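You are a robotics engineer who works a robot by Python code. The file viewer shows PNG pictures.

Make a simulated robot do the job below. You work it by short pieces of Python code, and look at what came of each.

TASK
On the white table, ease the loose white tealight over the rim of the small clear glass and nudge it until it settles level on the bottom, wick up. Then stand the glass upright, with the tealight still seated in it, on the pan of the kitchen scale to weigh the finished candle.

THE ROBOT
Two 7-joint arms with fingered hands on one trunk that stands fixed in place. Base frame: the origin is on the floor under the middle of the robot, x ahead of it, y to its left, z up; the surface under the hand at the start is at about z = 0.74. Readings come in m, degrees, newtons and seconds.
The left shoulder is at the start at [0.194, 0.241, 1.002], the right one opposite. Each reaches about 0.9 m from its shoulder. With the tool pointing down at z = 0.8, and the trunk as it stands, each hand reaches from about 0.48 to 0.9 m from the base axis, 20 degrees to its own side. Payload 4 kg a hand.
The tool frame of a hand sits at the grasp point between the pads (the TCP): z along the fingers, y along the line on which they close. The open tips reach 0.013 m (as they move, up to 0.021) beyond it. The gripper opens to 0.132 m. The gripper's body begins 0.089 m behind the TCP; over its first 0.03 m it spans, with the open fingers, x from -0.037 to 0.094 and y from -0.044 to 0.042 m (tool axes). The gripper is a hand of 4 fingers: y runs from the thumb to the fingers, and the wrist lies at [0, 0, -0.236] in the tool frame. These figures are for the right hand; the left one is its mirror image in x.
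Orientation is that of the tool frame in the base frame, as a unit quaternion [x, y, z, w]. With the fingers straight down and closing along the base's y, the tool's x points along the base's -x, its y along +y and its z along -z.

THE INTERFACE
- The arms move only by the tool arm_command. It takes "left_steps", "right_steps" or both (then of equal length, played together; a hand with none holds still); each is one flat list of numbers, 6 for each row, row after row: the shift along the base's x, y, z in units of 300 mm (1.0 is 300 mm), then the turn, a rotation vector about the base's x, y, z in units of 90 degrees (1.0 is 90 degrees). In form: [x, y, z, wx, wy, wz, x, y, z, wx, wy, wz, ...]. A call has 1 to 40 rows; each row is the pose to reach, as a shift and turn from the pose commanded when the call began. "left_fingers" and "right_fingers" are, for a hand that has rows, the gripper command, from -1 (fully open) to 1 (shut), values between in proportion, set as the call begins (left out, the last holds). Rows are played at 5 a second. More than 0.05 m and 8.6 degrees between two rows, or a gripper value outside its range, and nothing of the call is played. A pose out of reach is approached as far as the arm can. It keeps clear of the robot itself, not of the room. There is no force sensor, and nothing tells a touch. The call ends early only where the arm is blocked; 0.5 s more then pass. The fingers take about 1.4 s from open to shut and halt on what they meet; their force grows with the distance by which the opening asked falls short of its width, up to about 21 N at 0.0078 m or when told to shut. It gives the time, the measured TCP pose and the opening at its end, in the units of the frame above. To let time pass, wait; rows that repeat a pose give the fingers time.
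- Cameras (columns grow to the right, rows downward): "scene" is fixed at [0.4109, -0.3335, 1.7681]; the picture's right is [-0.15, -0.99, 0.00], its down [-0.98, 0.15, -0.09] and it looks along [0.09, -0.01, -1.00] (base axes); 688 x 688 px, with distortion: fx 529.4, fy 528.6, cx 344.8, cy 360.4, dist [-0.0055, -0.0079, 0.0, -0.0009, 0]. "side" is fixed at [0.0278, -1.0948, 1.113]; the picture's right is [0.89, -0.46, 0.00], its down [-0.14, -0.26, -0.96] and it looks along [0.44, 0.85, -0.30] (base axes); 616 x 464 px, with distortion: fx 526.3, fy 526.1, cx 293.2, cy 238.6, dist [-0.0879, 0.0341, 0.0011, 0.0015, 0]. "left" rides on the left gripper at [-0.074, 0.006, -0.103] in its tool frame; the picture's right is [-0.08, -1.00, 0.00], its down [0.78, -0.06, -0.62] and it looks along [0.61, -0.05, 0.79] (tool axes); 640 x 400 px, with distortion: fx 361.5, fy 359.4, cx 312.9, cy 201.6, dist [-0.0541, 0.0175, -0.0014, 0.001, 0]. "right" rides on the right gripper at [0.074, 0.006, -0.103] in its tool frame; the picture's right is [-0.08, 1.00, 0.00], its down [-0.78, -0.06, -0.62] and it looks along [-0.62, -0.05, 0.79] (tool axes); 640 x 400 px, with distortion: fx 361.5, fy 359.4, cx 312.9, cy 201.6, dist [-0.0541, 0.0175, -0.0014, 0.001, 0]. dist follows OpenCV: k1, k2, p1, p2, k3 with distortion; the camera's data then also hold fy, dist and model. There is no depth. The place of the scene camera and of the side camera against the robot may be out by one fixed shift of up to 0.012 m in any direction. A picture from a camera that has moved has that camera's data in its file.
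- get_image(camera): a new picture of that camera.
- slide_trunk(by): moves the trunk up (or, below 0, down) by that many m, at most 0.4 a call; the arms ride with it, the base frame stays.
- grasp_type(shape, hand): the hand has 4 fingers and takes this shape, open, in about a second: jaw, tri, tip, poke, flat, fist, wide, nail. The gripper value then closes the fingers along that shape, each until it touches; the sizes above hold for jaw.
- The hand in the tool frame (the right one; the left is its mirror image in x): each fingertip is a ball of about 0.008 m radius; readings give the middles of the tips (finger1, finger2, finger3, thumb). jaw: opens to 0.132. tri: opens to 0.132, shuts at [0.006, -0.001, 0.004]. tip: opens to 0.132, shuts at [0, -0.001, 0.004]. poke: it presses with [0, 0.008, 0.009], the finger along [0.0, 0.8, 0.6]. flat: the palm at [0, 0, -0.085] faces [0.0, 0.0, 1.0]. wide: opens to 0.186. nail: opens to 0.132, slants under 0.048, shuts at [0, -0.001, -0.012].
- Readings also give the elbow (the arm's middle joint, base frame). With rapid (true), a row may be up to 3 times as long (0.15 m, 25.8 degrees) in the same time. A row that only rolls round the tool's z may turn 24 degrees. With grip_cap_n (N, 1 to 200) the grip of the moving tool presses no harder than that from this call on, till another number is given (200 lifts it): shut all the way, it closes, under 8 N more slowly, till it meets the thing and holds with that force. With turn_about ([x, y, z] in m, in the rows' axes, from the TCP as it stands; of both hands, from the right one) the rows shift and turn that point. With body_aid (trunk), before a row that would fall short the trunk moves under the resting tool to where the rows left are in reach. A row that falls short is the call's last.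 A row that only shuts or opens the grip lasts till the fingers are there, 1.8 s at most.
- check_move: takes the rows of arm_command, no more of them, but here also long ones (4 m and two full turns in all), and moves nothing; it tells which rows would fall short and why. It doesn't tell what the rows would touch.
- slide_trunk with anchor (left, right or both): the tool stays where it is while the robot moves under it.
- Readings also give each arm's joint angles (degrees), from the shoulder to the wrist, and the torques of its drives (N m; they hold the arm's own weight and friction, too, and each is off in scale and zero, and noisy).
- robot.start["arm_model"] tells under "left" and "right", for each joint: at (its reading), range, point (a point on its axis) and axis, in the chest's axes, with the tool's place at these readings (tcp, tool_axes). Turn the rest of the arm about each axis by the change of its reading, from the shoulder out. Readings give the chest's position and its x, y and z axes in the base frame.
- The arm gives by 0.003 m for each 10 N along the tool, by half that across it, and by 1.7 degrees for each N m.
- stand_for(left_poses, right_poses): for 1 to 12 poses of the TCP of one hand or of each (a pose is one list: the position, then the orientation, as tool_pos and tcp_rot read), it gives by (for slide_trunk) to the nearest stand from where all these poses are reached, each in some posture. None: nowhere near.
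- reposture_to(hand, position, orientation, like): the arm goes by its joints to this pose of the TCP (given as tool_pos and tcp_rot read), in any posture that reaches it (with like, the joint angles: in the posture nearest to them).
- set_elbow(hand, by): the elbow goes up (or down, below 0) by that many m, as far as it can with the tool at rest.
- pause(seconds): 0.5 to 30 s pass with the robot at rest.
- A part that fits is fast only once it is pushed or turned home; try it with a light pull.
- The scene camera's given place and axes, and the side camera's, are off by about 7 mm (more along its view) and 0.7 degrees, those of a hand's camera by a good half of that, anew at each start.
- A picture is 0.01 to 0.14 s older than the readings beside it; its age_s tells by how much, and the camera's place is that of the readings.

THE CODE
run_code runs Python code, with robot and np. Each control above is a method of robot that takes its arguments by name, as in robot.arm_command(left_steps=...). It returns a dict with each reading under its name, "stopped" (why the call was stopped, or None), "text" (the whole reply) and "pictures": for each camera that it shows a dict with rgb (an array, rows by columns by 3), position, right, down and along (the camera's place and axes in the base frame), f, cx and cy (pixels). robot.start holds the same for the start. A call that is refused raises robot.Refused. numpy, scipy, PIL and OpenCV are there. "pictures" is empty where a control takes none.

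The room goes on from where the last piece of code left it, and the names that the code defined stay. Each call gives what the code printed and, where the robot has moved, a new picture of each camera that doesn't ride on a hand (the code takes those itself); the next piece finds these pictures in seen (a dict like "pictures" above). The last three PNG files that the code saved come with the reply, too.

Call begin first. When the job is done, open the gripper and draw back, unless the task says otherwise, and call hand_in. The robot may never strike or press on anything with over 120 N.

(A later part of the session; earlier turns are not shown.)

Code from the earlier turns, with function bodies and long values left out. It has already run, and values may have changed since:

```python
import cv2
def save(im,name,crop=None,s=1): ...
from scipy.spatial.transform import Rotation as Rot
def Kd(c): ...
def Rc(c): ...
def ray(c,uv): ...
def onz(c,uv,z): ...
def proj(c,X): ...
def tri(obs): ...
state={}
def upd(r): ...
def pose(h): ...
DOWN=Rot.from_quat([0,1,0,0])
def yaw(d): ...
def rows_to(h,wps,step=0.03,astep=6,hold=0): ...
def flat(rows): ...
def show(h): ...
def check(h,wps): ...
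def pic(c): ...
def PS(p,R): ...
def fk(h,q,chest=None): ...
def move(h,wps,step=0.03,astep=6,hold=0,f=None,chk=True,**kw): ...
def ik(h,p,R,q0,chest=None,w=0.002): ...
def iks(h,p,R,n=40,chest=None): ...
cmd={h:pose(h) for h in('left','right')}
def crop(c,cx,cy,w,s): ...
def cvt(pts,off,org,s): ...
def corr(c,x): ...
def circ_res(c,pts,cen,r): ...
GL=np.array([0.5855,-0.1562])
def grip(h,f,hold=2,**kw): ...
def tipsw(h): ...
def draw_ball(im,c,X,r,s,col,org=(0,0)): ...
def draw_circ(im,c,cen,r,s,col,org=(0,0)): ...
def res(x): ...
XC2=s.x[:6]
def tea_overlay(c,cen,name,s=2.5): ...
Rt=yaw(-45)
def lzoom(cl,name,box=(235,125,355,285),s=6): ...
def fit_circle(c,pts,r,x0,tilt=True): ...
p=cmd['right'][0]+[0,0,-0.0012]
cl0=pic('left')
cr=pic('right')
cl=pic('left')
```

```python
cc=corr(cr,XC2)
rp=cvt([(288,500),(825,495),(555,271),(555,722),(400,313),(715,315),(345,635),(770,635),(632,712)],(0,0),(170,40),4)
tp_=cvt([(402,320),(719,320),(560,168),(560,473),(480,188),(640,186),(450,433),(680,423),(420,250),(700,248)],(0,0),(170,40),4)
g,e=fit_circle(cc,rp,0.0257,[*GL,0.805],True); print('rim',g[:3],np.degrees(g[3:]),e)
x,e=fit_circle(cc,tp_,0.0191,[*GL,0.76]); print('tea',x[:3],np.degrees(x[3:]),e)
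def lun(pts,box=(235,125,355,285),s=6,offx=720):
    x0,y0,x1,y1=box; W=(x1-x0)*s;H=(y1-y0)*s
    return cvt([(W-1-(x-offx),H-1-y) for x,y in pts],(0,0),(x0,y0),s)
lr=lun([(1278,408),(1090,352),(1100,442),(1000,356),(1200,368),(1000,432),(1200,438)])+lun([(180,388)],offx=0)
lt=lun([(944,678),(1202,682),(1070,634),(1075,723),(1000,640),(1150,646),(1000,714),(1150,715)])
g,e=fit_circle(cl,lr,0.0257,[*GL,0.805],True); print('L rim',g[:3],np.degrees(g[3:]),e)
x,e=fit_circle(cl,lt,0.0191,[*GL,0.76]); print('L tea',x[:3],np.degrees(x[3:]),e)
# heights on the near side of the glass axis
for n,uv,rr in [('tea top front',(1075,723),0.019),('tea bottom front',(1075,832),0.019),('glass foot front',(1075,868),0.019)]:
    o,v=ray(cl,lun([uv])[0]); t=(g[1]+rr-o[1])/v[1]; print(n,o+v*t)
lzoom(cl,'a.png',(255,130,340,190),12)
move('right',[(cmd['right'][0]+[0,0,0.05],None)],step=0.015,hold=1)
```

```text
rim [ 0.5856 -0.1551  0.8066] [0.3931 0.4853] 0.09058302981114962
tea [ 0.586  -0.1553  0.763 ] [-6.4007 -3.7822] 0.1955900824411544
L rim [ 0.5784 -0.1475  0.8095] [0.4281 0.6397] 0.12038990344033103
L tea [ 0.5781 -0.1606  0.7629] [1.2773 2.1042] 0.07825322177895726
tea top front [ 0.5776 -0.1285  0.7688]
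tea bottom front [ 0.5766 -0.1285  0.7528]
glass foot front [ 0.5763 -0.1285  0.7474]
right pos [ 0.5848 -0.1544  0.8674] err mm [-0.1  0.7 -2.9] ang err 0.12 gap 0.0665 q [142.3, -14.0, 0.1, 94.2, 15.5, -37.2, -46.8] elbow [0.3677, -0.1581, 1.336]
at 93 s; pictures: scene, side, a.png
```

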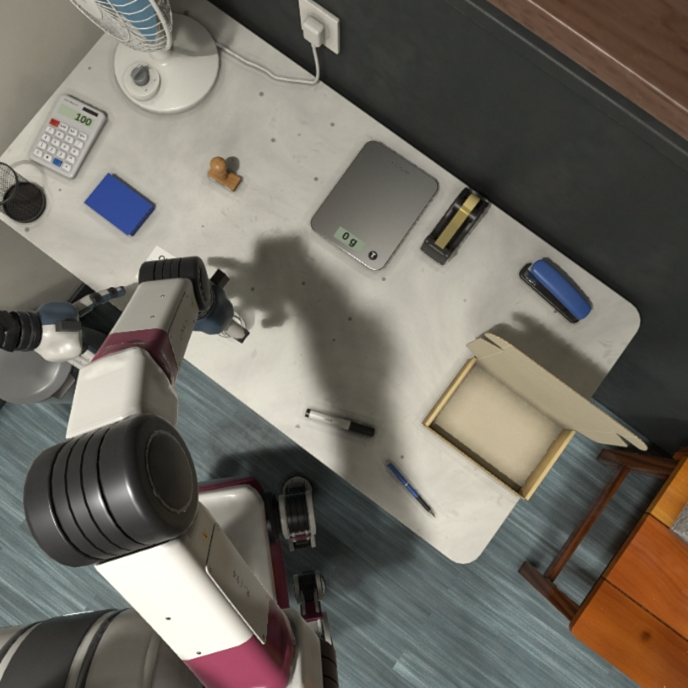

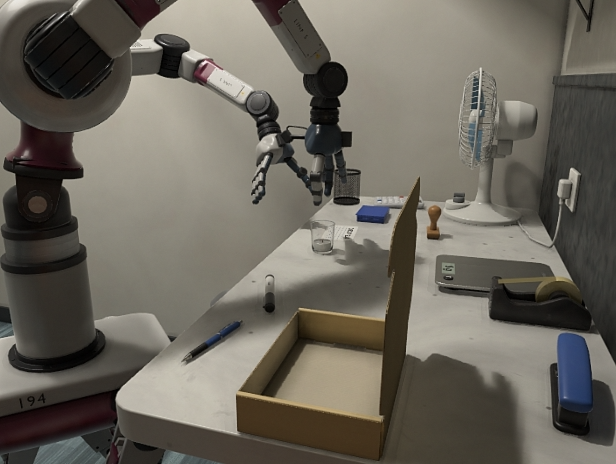

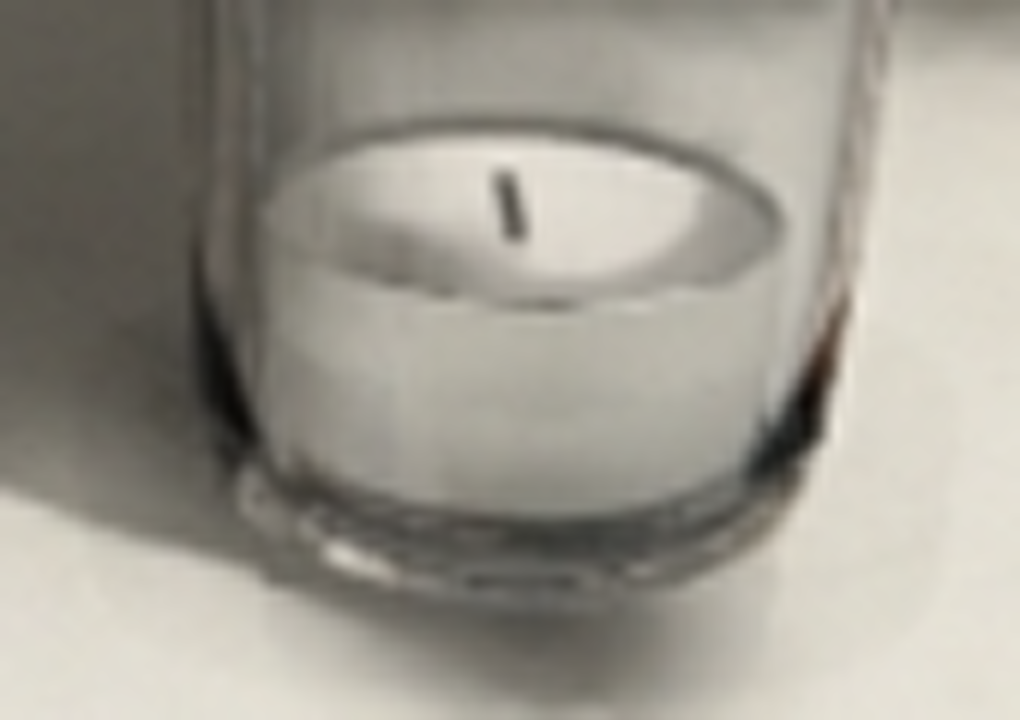

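```python
move('left',[((0.56,0.14,0.93),yaw(60)),((0.50,0.27,1.05),yaw(30))],step=0.035)
move('right',[((0.58,-0.20,0.92),None),((0.60,-0.32,1.03),yaw(-20))],step=0.03)
r=upd(robot.slide_trunk(by=-0.10)); print(r['stopped']); cmd={h:pose(h) for h in('left','right')}; show('right'); show('left'); print(state['chest position'],state['chest axes'],state['trunk travel left (down, up)'])
SV=[pic('right')]; save(SV[0]['rgb'],'a.png',s=2)
```

```text
left pos [0.4992 0.2694 1.0492] err mm [-0.8 -0.6 -0.8] ang err 0.32 gap 0.1318 q [147.5, 51.0, 55.4, 110.3, 117.2, 85.0, -10.7] elbow [0.274, 0.4925, 1.3005]
right pos [ 0.5994 -0.3174  1.0279] err mm [-0.6  2.6 -2.1] ang err 0.12 gap 0.0665 q [157.1, 6.5, -5.7, 87.2, -2.2, -58.3, -77.3] elbow [0.3176, -0.2849, 1.4036]
None
right pos [ 0.6136 -0.3189  0.8376] err mm [0. 0. 0.] ang err 0.0 gap 0.0665 q [168.3, 10.4, -2.5, 94.0, -9.2, -56.4, -72.3] elbow [0.4146, -0.3035, 1.2734]
left pos [0.5013 0.2693 0.9497] err mm [0. 0. 0.] ang err 0.0 gap 0.1318 q [169.6, 59.4, 59.3, 124.2, 118.0, 89.2, -2.3] elbow [0.3108, 0.523, 1.1763]
[0.155, 0.0005, 1.0439] [[0.8756, 0.0002, -0.483], [0.0, 1.0, 0.0003], [0.483, -0.0002, 0.8756]] [-0.055, 0.297]
at 100 s; pictures: scene, side, a.png
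```

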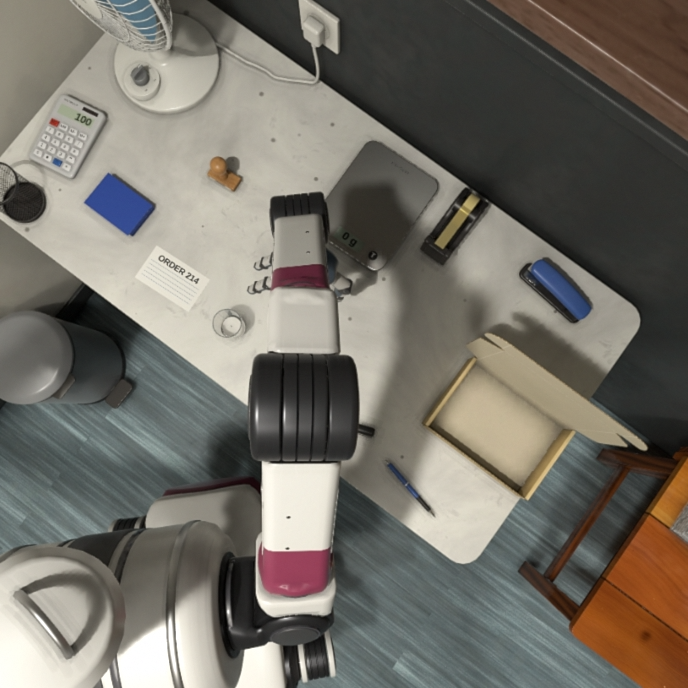

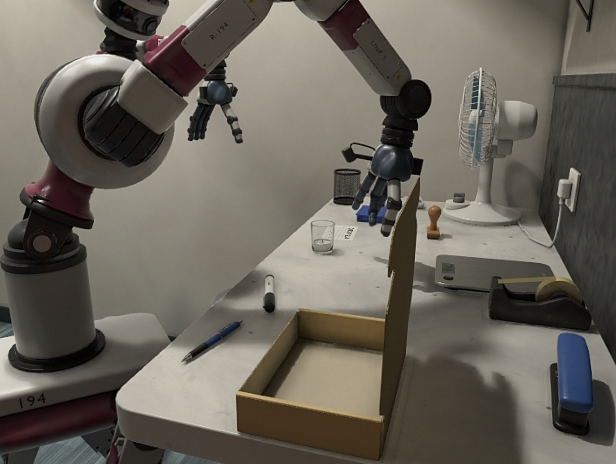

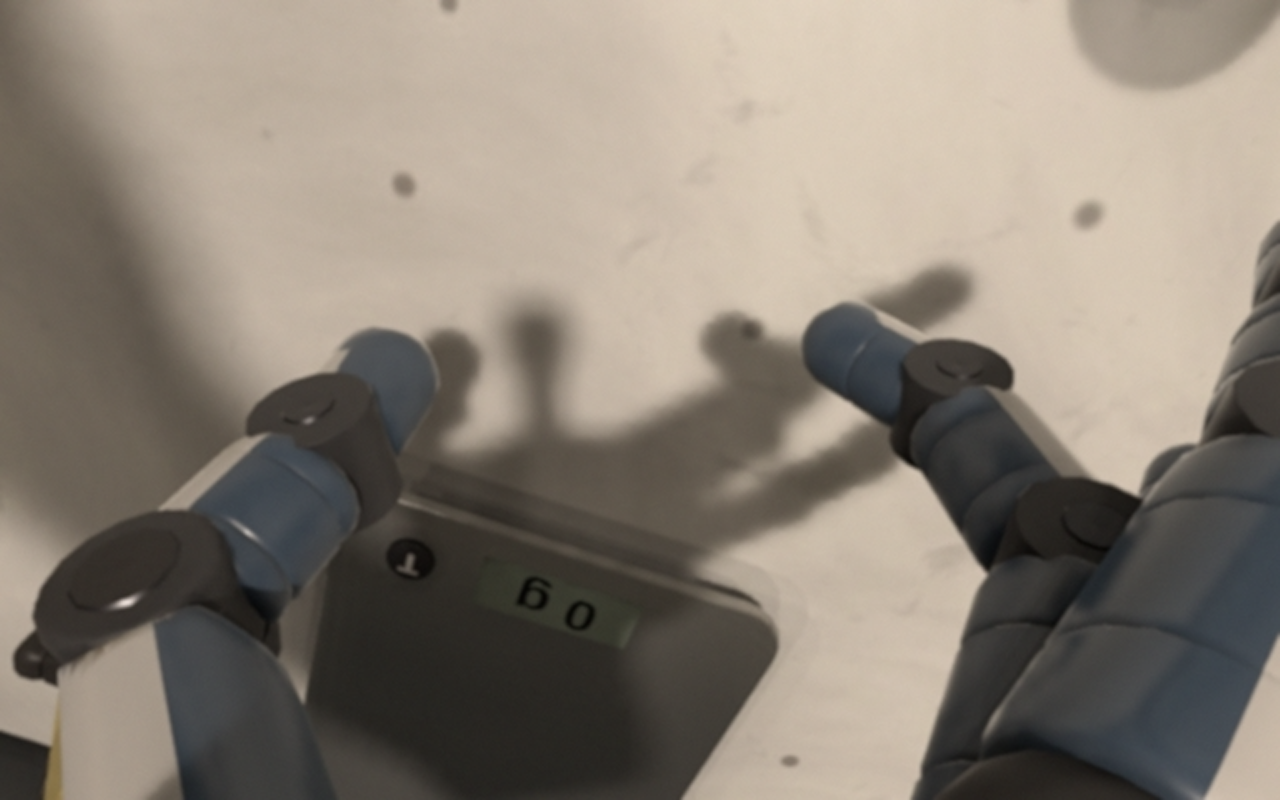

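```python
r=upd(robot.set_elbow(hand='right',by=-0.08)); print(r['stopped']); cmd['right']=pose('right'); show('right')
print(pose('right')[1].as_matrix())
def tilt(az,t): return Rot.from_euler('z',az,degrees=True)*Rot.from_euler('y',-t,degrees=True)*DOWN
print(tilt(0,20).as_matrix())
check('right',[((0.66,-0.36,0.88),tilt(-35,10)),((0.72,-0.42,0.88),tilt(-35,5))])
```

```text
None
right pos [ 0.615  -0.319   0.8348] err mm [0. 0. 0.] ang err 0.0 gap 0.0665 q [160.0, 40.5, 34.0, 94.4, -52.8, -74.3, -40.6] elbow [0.4004, -0.4518, 1.1892]
[[-0.9209  0.3359 -0.1976]
 [ 0.3422  0.9396  0.0025]
 [ 0.1865 -0.0653 -0.9803]]
[[-0.9397  0.      0.342 ]
 [ 0.      1.      0.    ]
 [-0.342   0.     -0.9397]]
every row is in reach
right fingertips at the last pose, as now bent (base frame): [[0.758, -0.323, 0.891], [0.743, -0.387, 0.877], [0.795, -0.349, 0.896], [0.695, -0.456, 0.877]]
at 102 s; pictures: scene, side
```

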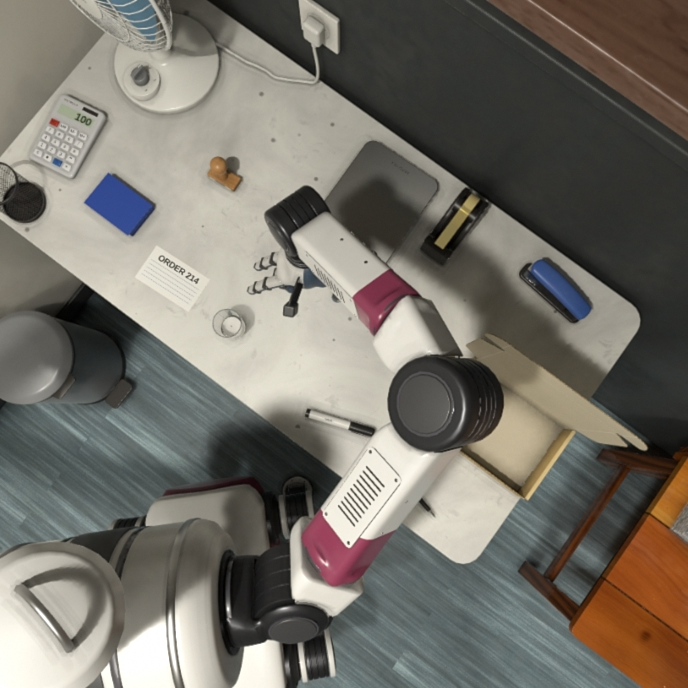

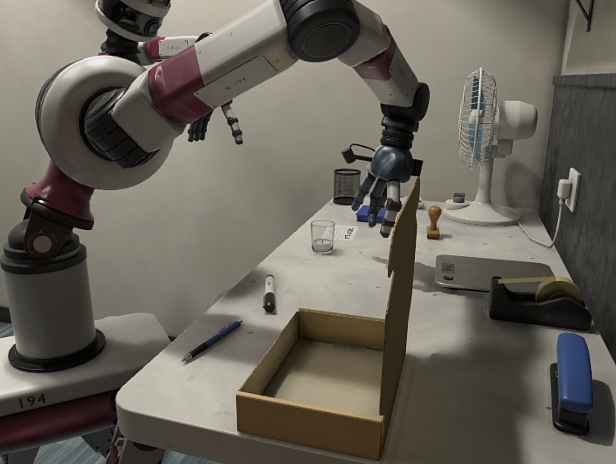

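```python
move('right',[((0.62,-0.33,0.88),tilt(-25,0)),((0.68,-0.37,0.92),tilt(-45,5))],hold=2,f=-0.7); SV.append(pic('right'))
move('right',[((0.74,-0.42,0.86),tilt(-45,10))],hold=2); SV.append(pic('right'))
move('right',[((0.70,-0.44,0.88),tilt(-10,10))],hold=2); SV.append(pic('right'))
for i,n in zip((1,2,3),'abc'): save(SV[i]['rgb'],n+'.png',s=2)
```

```text
right pos [ 0.6788 -0.3691  0.9217] err mm [-1.2  0.9  1.7] ang err 0.3 gap 0.1121 q [158.4, 49.9, 53.8, 88.4, -71.3, -85.1, -14.9] elbow [0.3756, -0.4863, 1.1672]
right pos [ 0.7388 -0.4206  0.8621] err mm [-1.2 -0.6  2.1] ang err 0.33 gap 0.1121 q [146.7, 46.9, 53.6, 75.3, -77.5, -76.6, -22.6] elbow [0.4037, -0.475, 1.135]
right pos [ 0.6987 -0.4412  0.8815] err mm [-1.3 -1.2  1.5] ang err 0.41 gap 0.1121 q [152.5, 58.6, 55.4, 85.7, -78.6, -77.3, -58.0] elbow [0.3531, -0.5207, 1.1263]
at 108 s; pictures: scene, side, a.png, b.png, c.png
```

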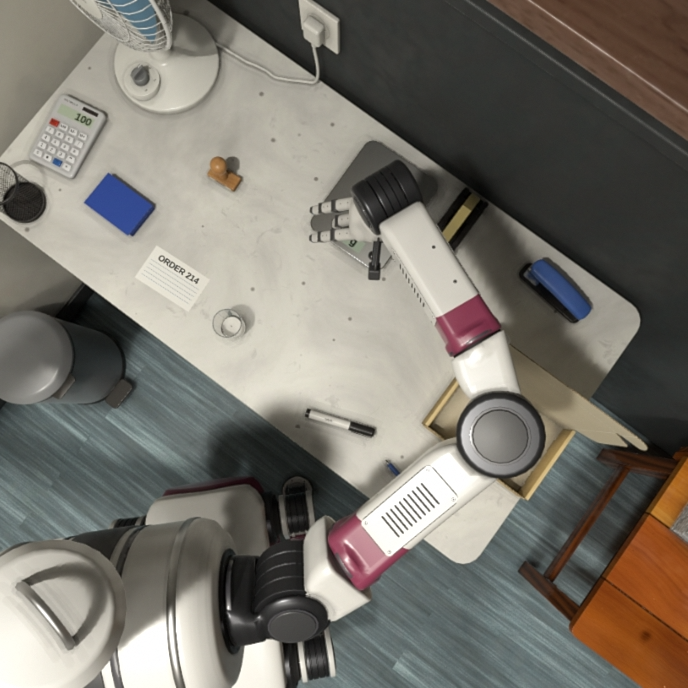

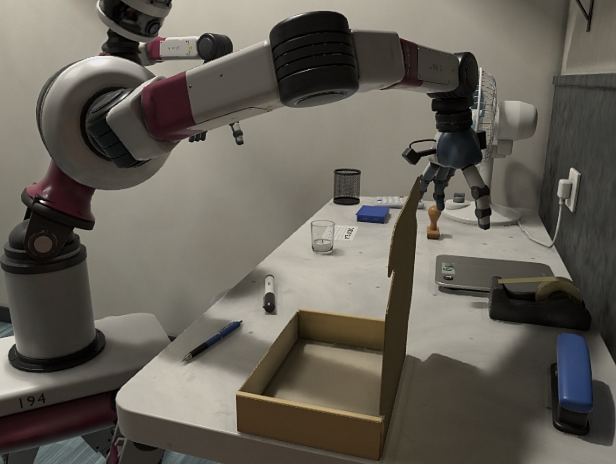

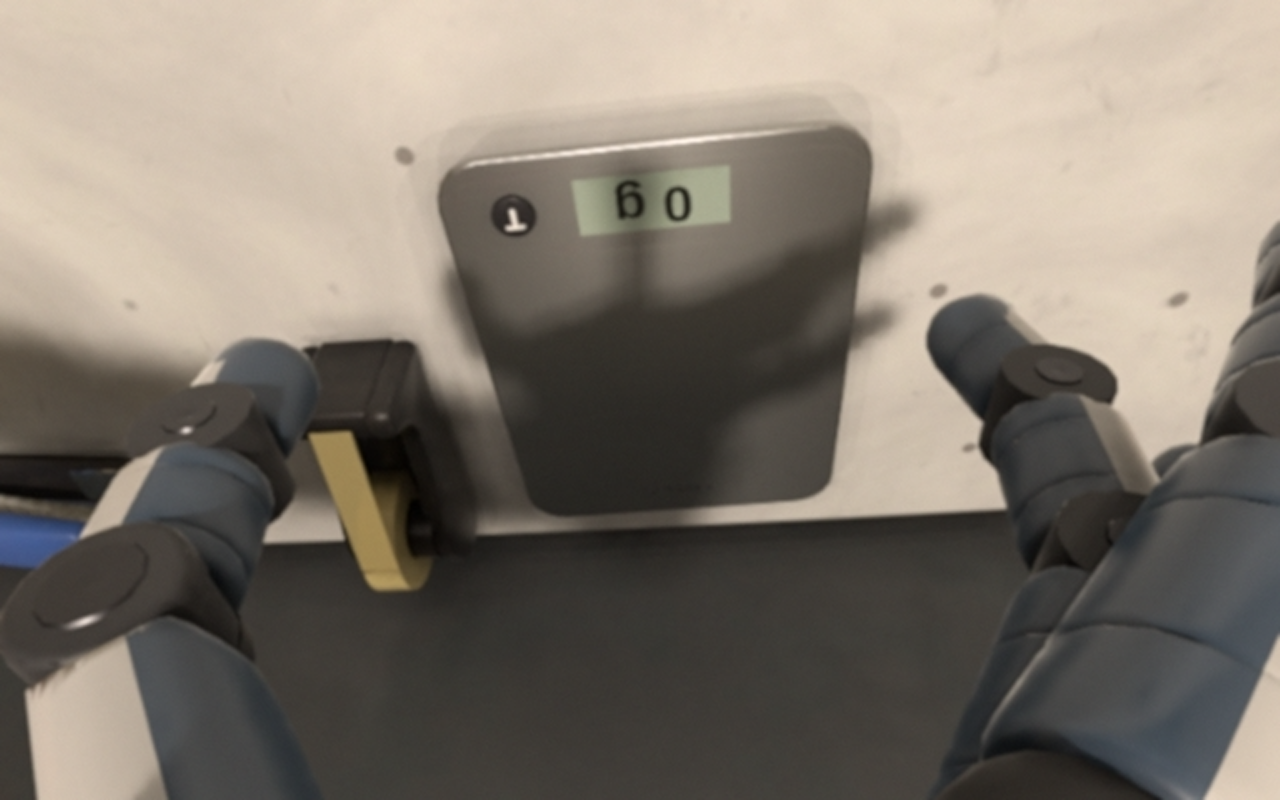

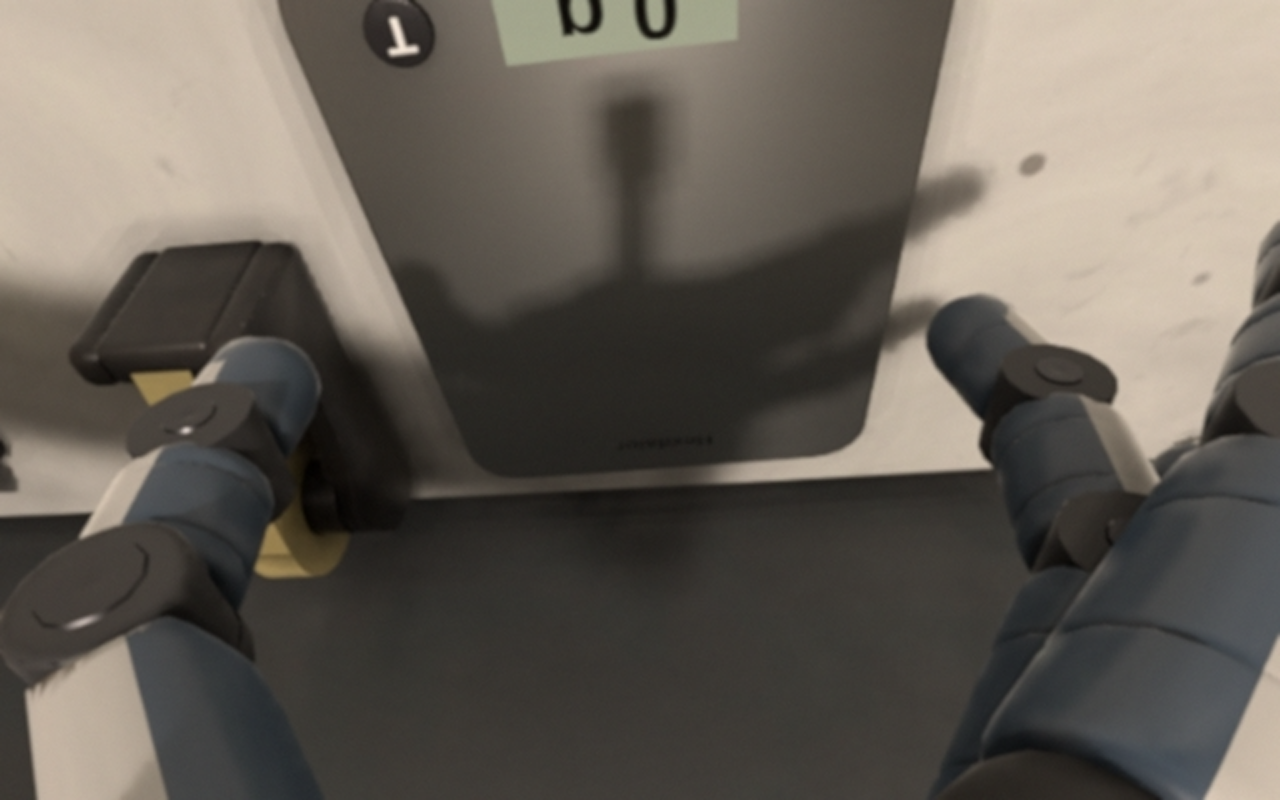

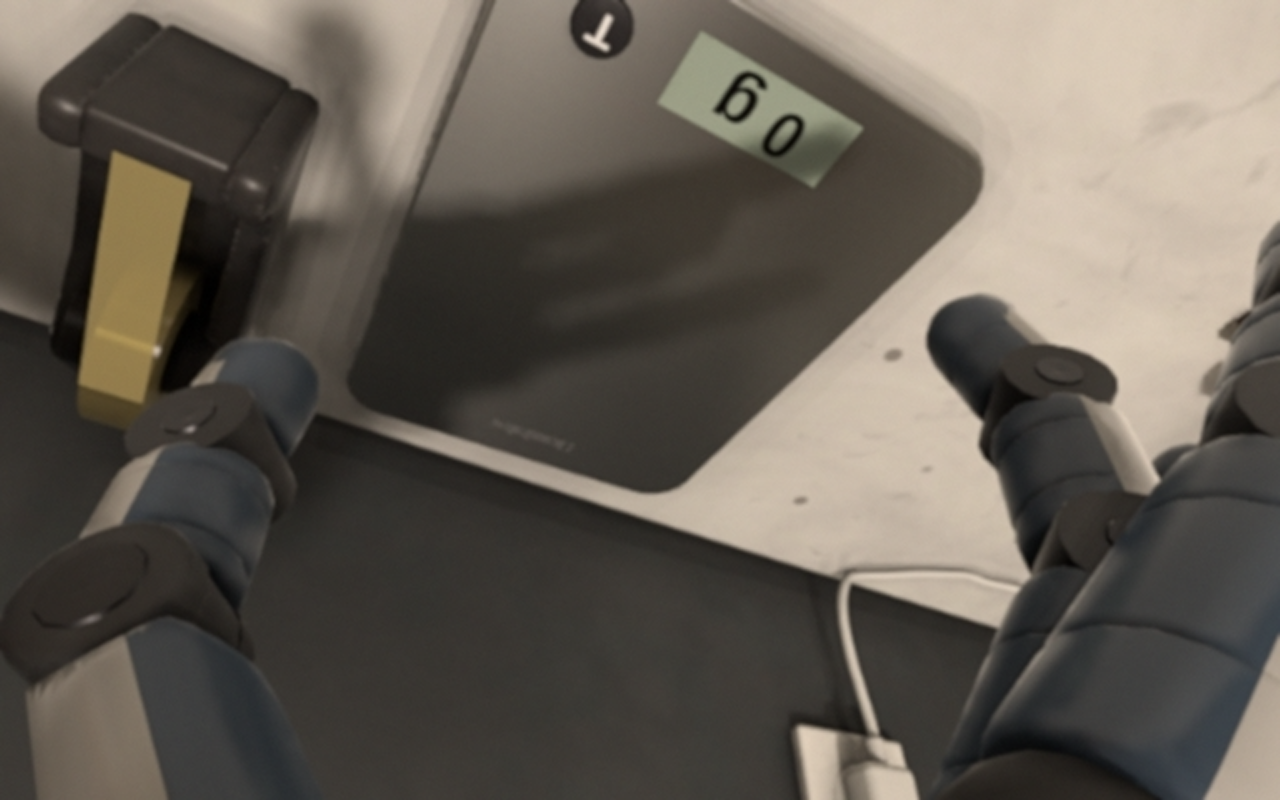

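```python
C=[corr(c,XC2) for c in SV]
h=lambda x,y:((x+.5)/2-.5,(y+.5)/2-.5)
print(tri([(C[1],h(581,236)),(C[2],h(507,66)),(C[3],h(657,103))]))
print(tri([(C[1],h(731,222)),(C[2],h(738,39)),(C[3],h(815,188)),(C[0],h(624,648))]))
print('T',tri([(C[1],h(514,216)),(C[2],h(400,31)),(C[3],h(602,27)),(C[0],h(410,560))]))
print('table dot',tri([(C[1],h(938,291)),(C[2],h(1032,164)),(C[3],h(893,355)),(C[0],h(790,761))]))
PZ=0.762
for z in(0.762,):
    cn=np.array([onz(C[1],h(*u),z) for u in[(433,172),(876,122),(829,497),(536,517)]]); print(cn,cn.mean(0))
print('wall',onz(C[1],h(650,526),0.742))
```

```text
(array([ 0.7107, -0.4306,  0.7589]), [array([1.2, 0.5]), array([-1.6, -2.3]), array([-1. ,  0.9])])
(array([ 0.7522, -0.3865,  0.7577]), [array([ 0.9, -0.3]), array([-1.6, -2.4]), array([-1.8,  0.2]), array([0.8, 1.5])])
T (array([ 0.685 , -0.4406,  0.7589]), [array([1.5, 0.5]), array([-1.3, -2.2]), array([-1.1,  0.3]), array([-0.5,  0.1])])
table dot (array([ 0.8605, -0.3538,  0.7391]), [array([ 0.3, -0.2]), array([-2.7, -1.9]), array([-1. ,  0.6]), array([1.8, 1.7])])
[[ 0.6492 -0.444   0.762 ]
 [ 0.7599 -0.3234  0.762 ]
 [ 0.9163 -0.4685  0.762 ]
 [ 0.8022 -0.5891  0.762 ]] [ 0.7819 -0.4563  0.762 ]
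wall [ 0.8758 -0.5722  0.742 ]
at 108 s; pictures: none, as the robot has not moved
```

```python
SC=np.array([0.788,-0.462]); GL=np.array([0.5855,-0.1555])
RG=tilt(0,12); RS=tilt(-30,12)
pg=np.r_[GL,0.790]-RG.apply([0,-0.001,0.0045]); ps=np.r_[SC,0.790+0.0195]-RS.apply([0,-0.001,0.0045]); print(pg,ps)
check('right',[((0.64,-0.30,0.89),tilt(-5,12)),(pg+[0,0,0.07],RG),(pg,None),(pg+[0,0,0.07],None),(ps+[0,0,0.05],RS),(ps,None)])
move('right',[((0.64,-0.30,0.89),tilt(-5,12)),(pg+[0,0,0.075],RG),(pg+[0,0,0.045],RG)],step=0.025,hold=2,f=-0.25)
cr=pic('right'); im=cv2.resize(cr['rgb'],None,fx=2,fy=2,interpolation=cv2.INTER_CUBIC); draw_circ(im,corr(cr,XC2),(*GL,0.806),0.0257,2,(255,0,0)); save(im,'a.png')
```

```text
[ 0.5846 -0.1545  0.7944] [ 0.7877 -0.4607  0.8139]
every row is in reach
right fingertips at the last pose, as now bent (base frame): [[0.816, -0.36, 0.822], [0.82, -0.406, 0.81], [0.855, -0.383, 0.832], [0.755, -0.519, 0.811]]
right pos [ 0.5839 -0.1557  0.8414] err mm [-0.7 -1.2  2. ] ang err 0.4 gap 0.0826 q [149.7, 40.0, 62.5, 122.7, -86.7, -69.5, -11.2] elbow [0.4248, -0.4403, 1.1603]
at 111 s; pictures: scene, side, a.png
```

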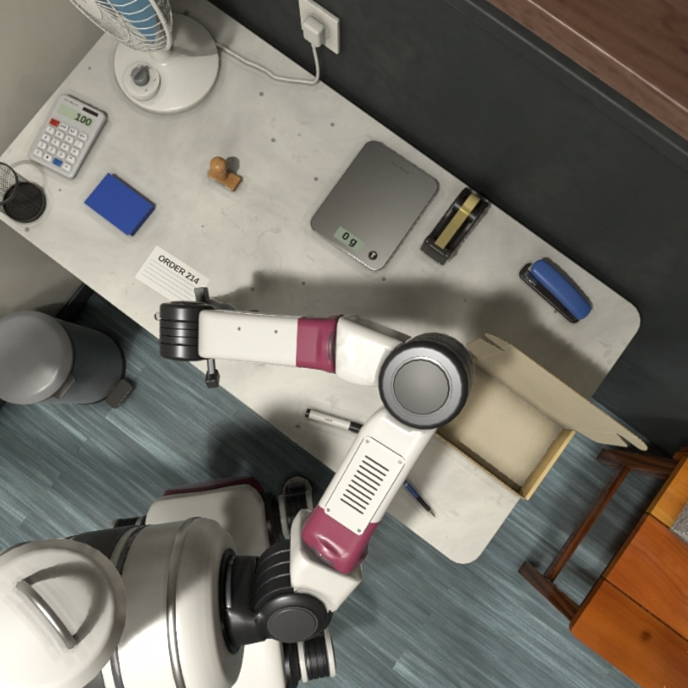

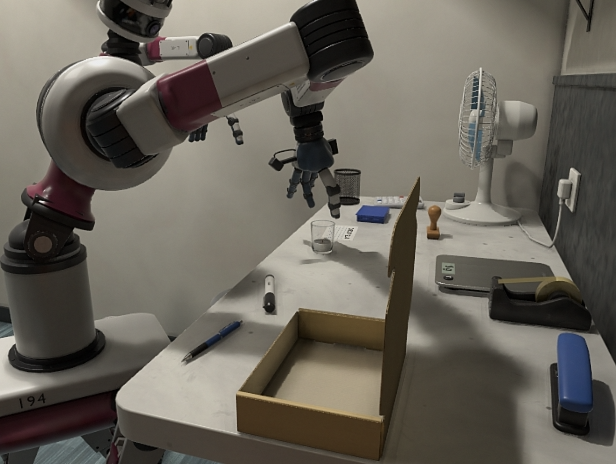

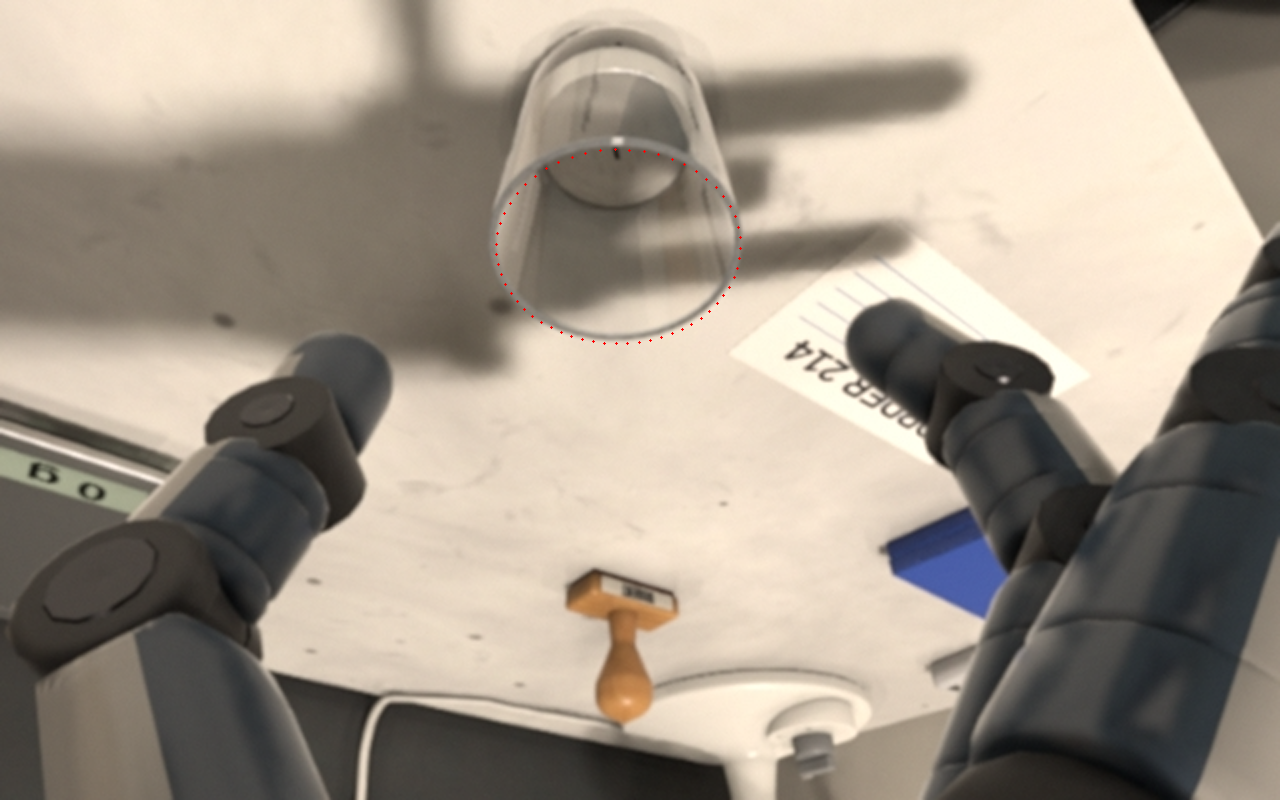

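```python
rp=[h(*u) for u in[(494,243),(740,238),(617,141),(617,337),(545,160),(690,161),(520,303),(715,300)]]
g,e=fit_circle(corr(cr,XC2),rp,0.0257,[*GL,0.805],False); print(g[:3],e)
off=g[:3]-pose('right')[0]; print(off)
pg=cmd['right'][0]+off+[0,0,-0.016]-RG.apply([0,-0.0005,0.0045]); print(pg)
move('right',[(pg+[0,0,0.03],RG),(pg,RG)],step=0.008,hold=2)
cr=pic('right'); save(cr['rgb'],'a.png',(170,40,470,300),4); save(pic('side')['rgb'],'c.png',(285,190,365,265),12)
```

```text
[ 0.5839 -0.1557  0.806 ] 0.3378027546971563
[-0.      0.     -0.0354]
[ 0.5836 -0.154   0.7924]
right pos [ 0.5822 -0.1541  0.7942] err mm [-1.4 -0.1  1.8] ang err 0.4 gap 0.0826 q [142.9, 38.9, 59.9, 122.7, -94.4, -66.0, -7.7] elbow [0.4355, -0.4342, 1.1376]
at 113 s; pictures: scene, side, a.png, c.png
```

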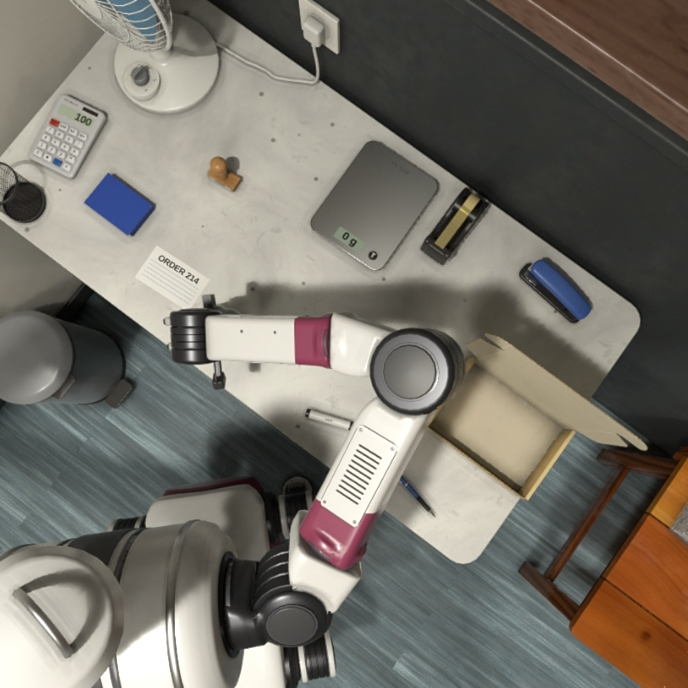

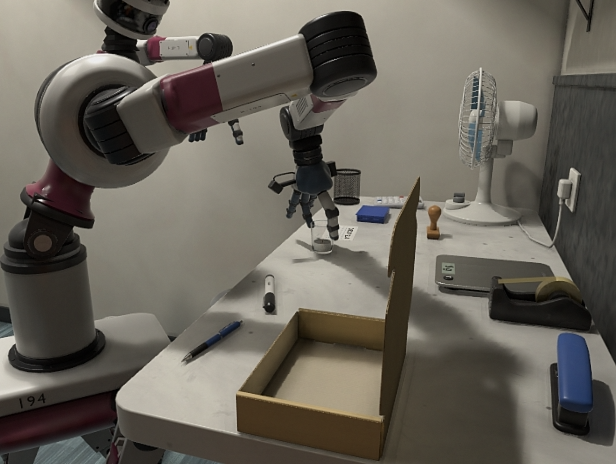

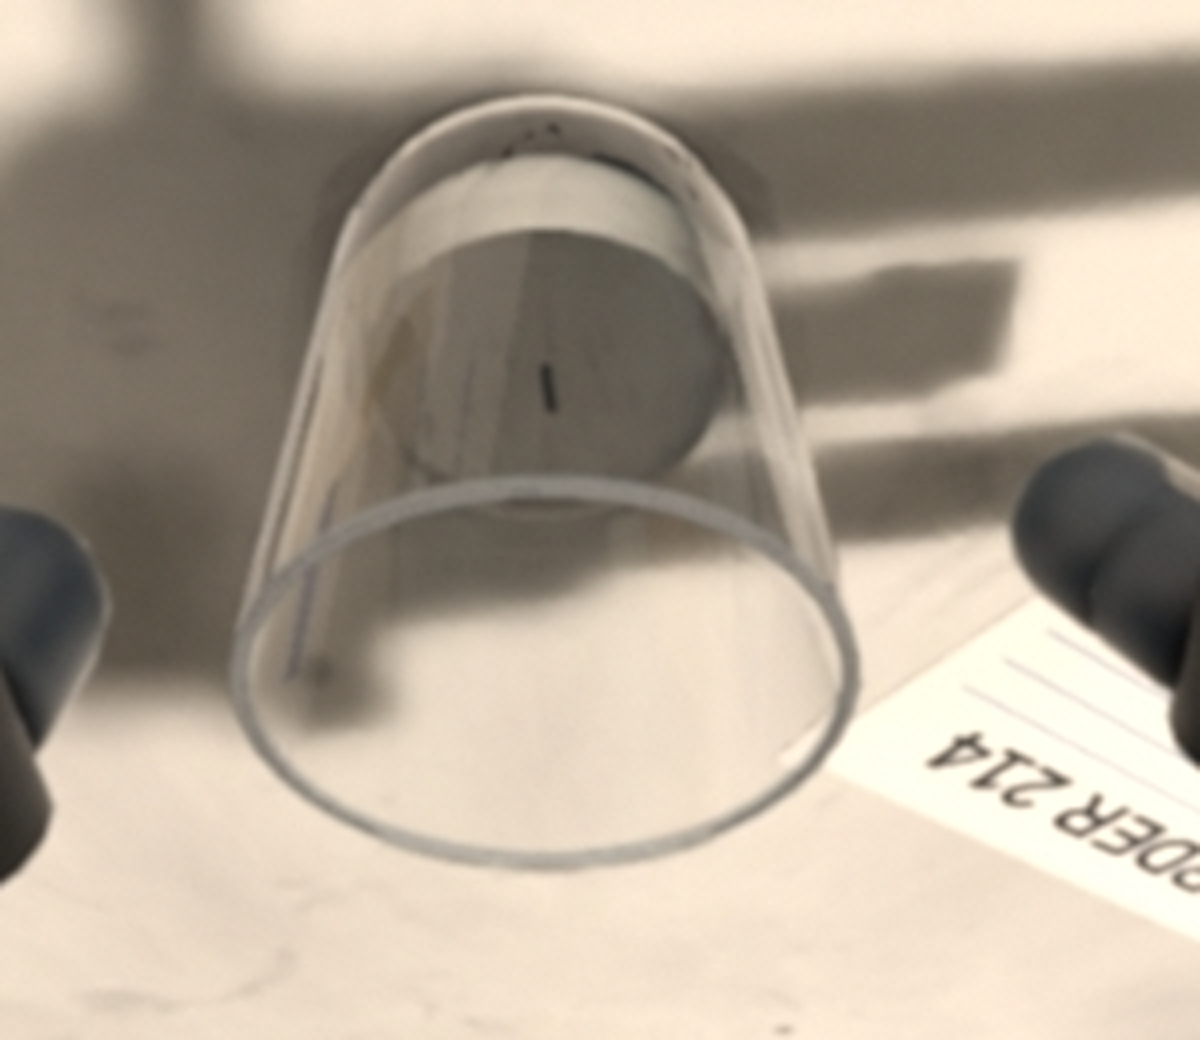

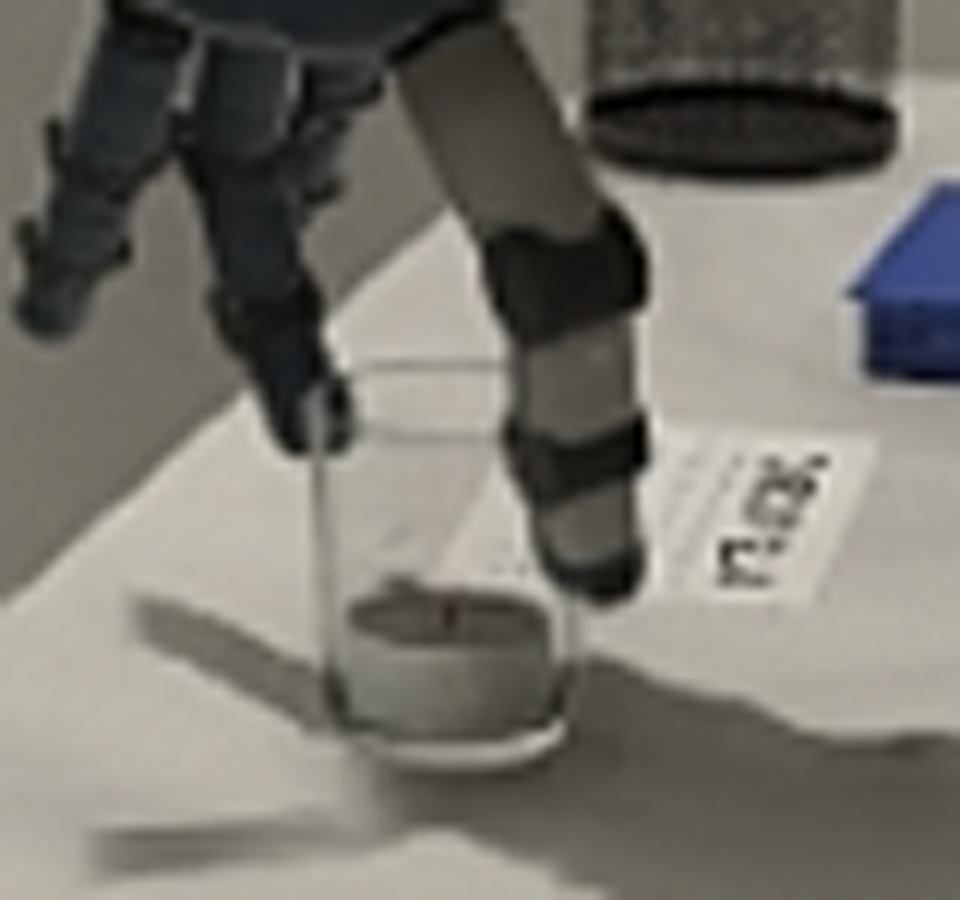

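```python
rp=cvt([(241,672),(850,672),(548,486),(548,860),(380,519),(720,520),(330,805),(770,800)],(0,0),(170,40),4)
g,e=fit_circle(corr(cr,XC2),rp,0.0257,[*GL,0.805],False); tw=tipsw('right'); print(g[:3],e,'tips mid',(tw[1]+tw[3])/2)
pg=pg+[0,-0.001,0]
move('right',[(pg,RG)],hold=2,f=0.08)
grip('right',1.0,hold=6,grip_cap_n=6); show('right'); ZG=pose('right')[0][2]
c1=pic('right'); d1=pic('side'); tq0=state['right_joint torques']
move('right',[(pg+[0,0,0.012],RG)],step=0.003,hold=2)
c2=pic('right'); d2=pic('side')
save(np.hstack([c['rgb'][40:300,210:410] for c in(c1,c2)]),'a.png',s=3.5); save(np.hstack([c['rgb'][190:265,290:360] for c in(d1,d2)]),'b.png',s=10)
```

```text
[ 0.587  -0.1551  0.8055] 0.17098222904371913 tips mid [ 0.5829 -0.1551  0.7893]
right pos [ 0.5821 -0.1554  0.7946] err mm [-1.5 -0.4  2.2] ang err 0.4 gap 0.0618 q [142.9, 39.0, 59.8, 122.8, -94.4, -66.0, -7.8] elbow [0.4359, -0.4356, 1.137]
f 1.0 gap 0.0462 [[0.0229, 0.078, 0.0034], [0.0, 0.0293, 0.005], [-0.0232, 0.0819, 0.0011], [0.0004, -0.0333, 0.0032]] None
right pos [ 0.5821 -0.1554  0.7943] err mm [-1.5 -0.4  1.9] ang err 0.29 gap 0.0462 q [142.9, 39.0, 59.8, 122.8, -94.5, -66.0, -7.8] elbow [0.4373, -0.4361, 1.1387]
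right pos [ 0.5831 -0.1549  0.8053] err mm [-0.5  0.1  0.9] ang err 0.4 gap 0.0462 q [144.3, 39.3, 60.3, 122.8, -92.7, -66.7, -8.7] elbow [0.4322, -0.4379, 1.1417]
at 118 s; pictures: scene, side, a.png, b.png
```

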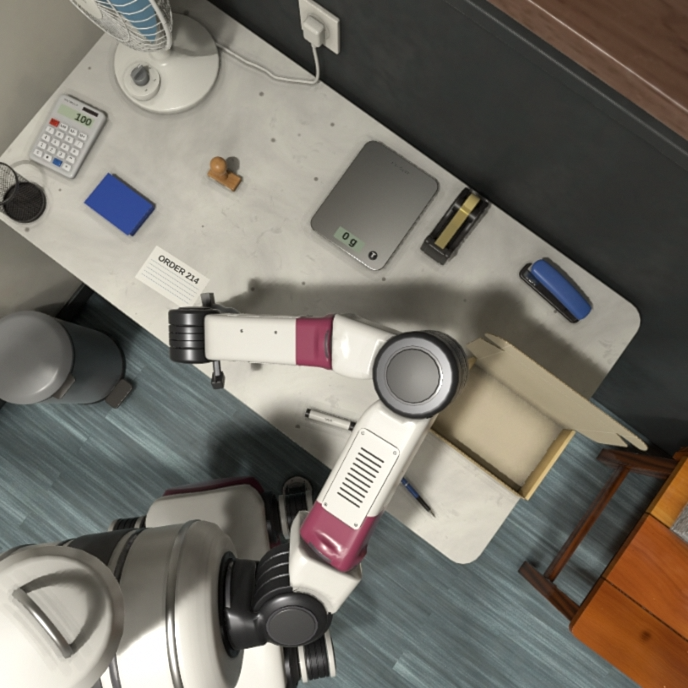

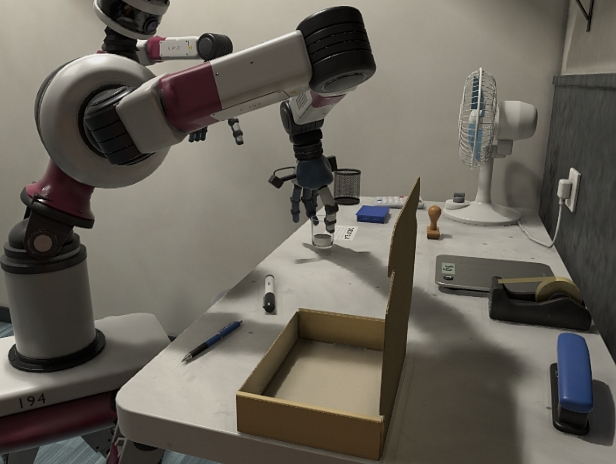

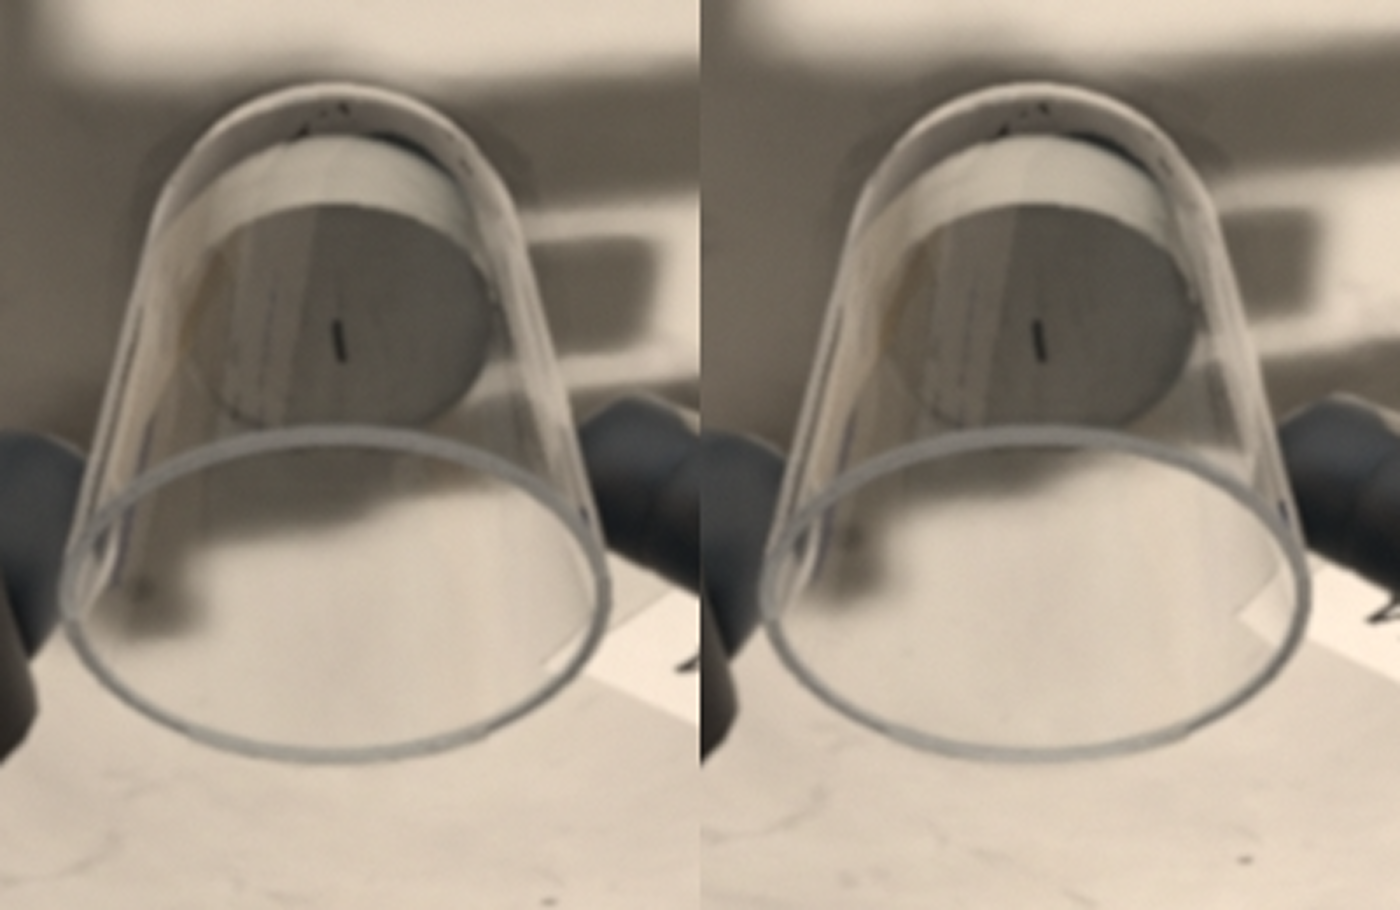

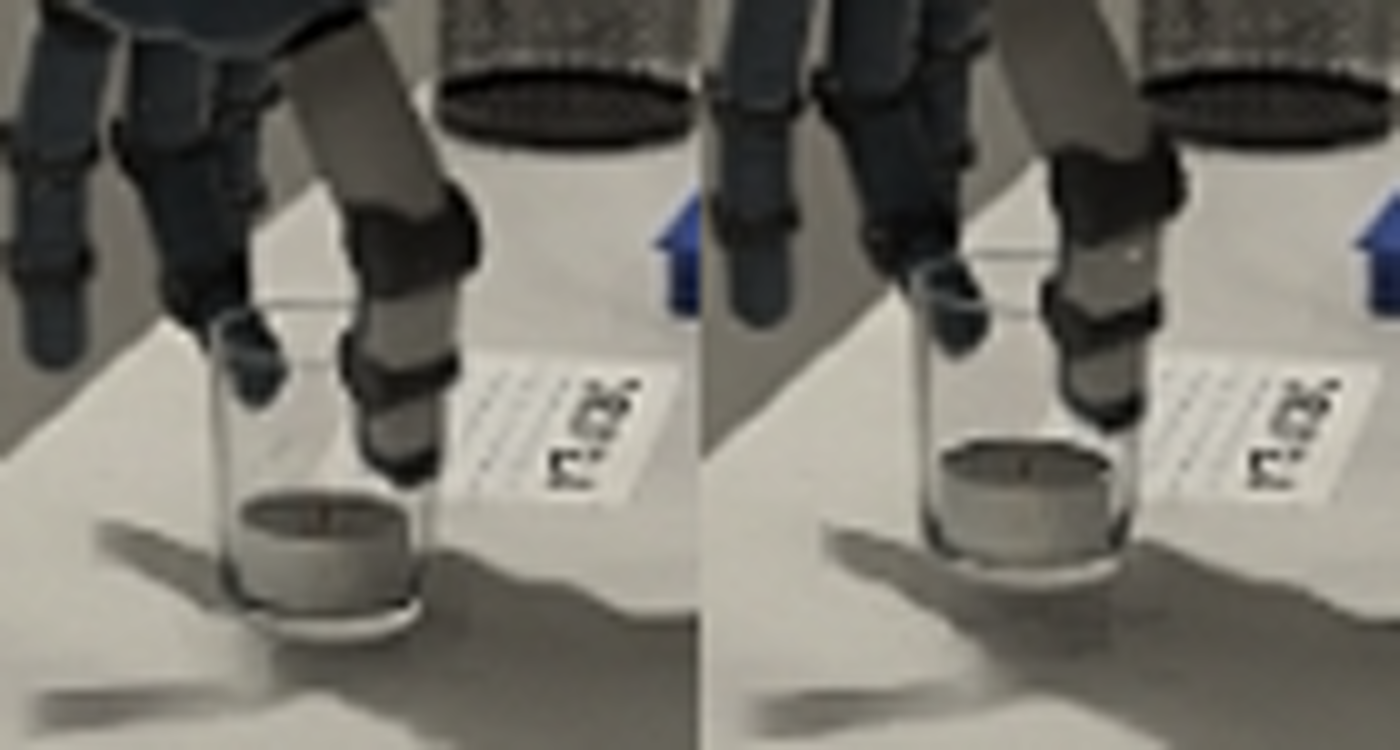

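```python
move('right',[(pg+[0,0,0.06],RG)],step=0.008)
mid=(pg+ps)/2; mid[2]=pg[2]+0.06
move('right',[(mid,tilt(-15,12))],step=0.012,hold=1)
c3=pic('right')
move('right',[(np.r_[ps[:2],pg[2]+0.055],RS)],step=0.012,hold=2)
c4=pic('right')
save(np.hstack([c['rgb'][40:300,210:410] for c in(c2,c3,c4)]),'a.png',s=2.5); save(c4['rgb'],'b.png',s=2)
```

```text
right pos [ 0.5824 -0.1556  0.8544] err mm [-1.2 -0.6  2. ] ang err 0.4 gap 0.0462 q [150.8, 40.2, 63.3, 122.6, -84.9, -70.5, -12.0] elbow [0.4207, -0.4404, 1.1665]
right pos [ 0.6845 -0.3086  0.8532] err mm [-1.1 -0.8  0.8] ang err 0.51 gap 0.0462 q [148.7, 50.6, 58.3, 100.8, -84.4, -72.8, -28.8] elbow [0.3885, -0.4885, 1.1349]
right pos [ 0.7868 -0.4611  0.8473] err mm [-0.9 -0.4 -0.1] ang err 0.06 gap 0.0462 q [139.2, 44.4, 58.9, 59.5, -77.3, -73.9, -48.5] elbow [0.4258, -0.4615, 1.1083]
at 127 s; pictures: scene, side, a.png, b.png
```

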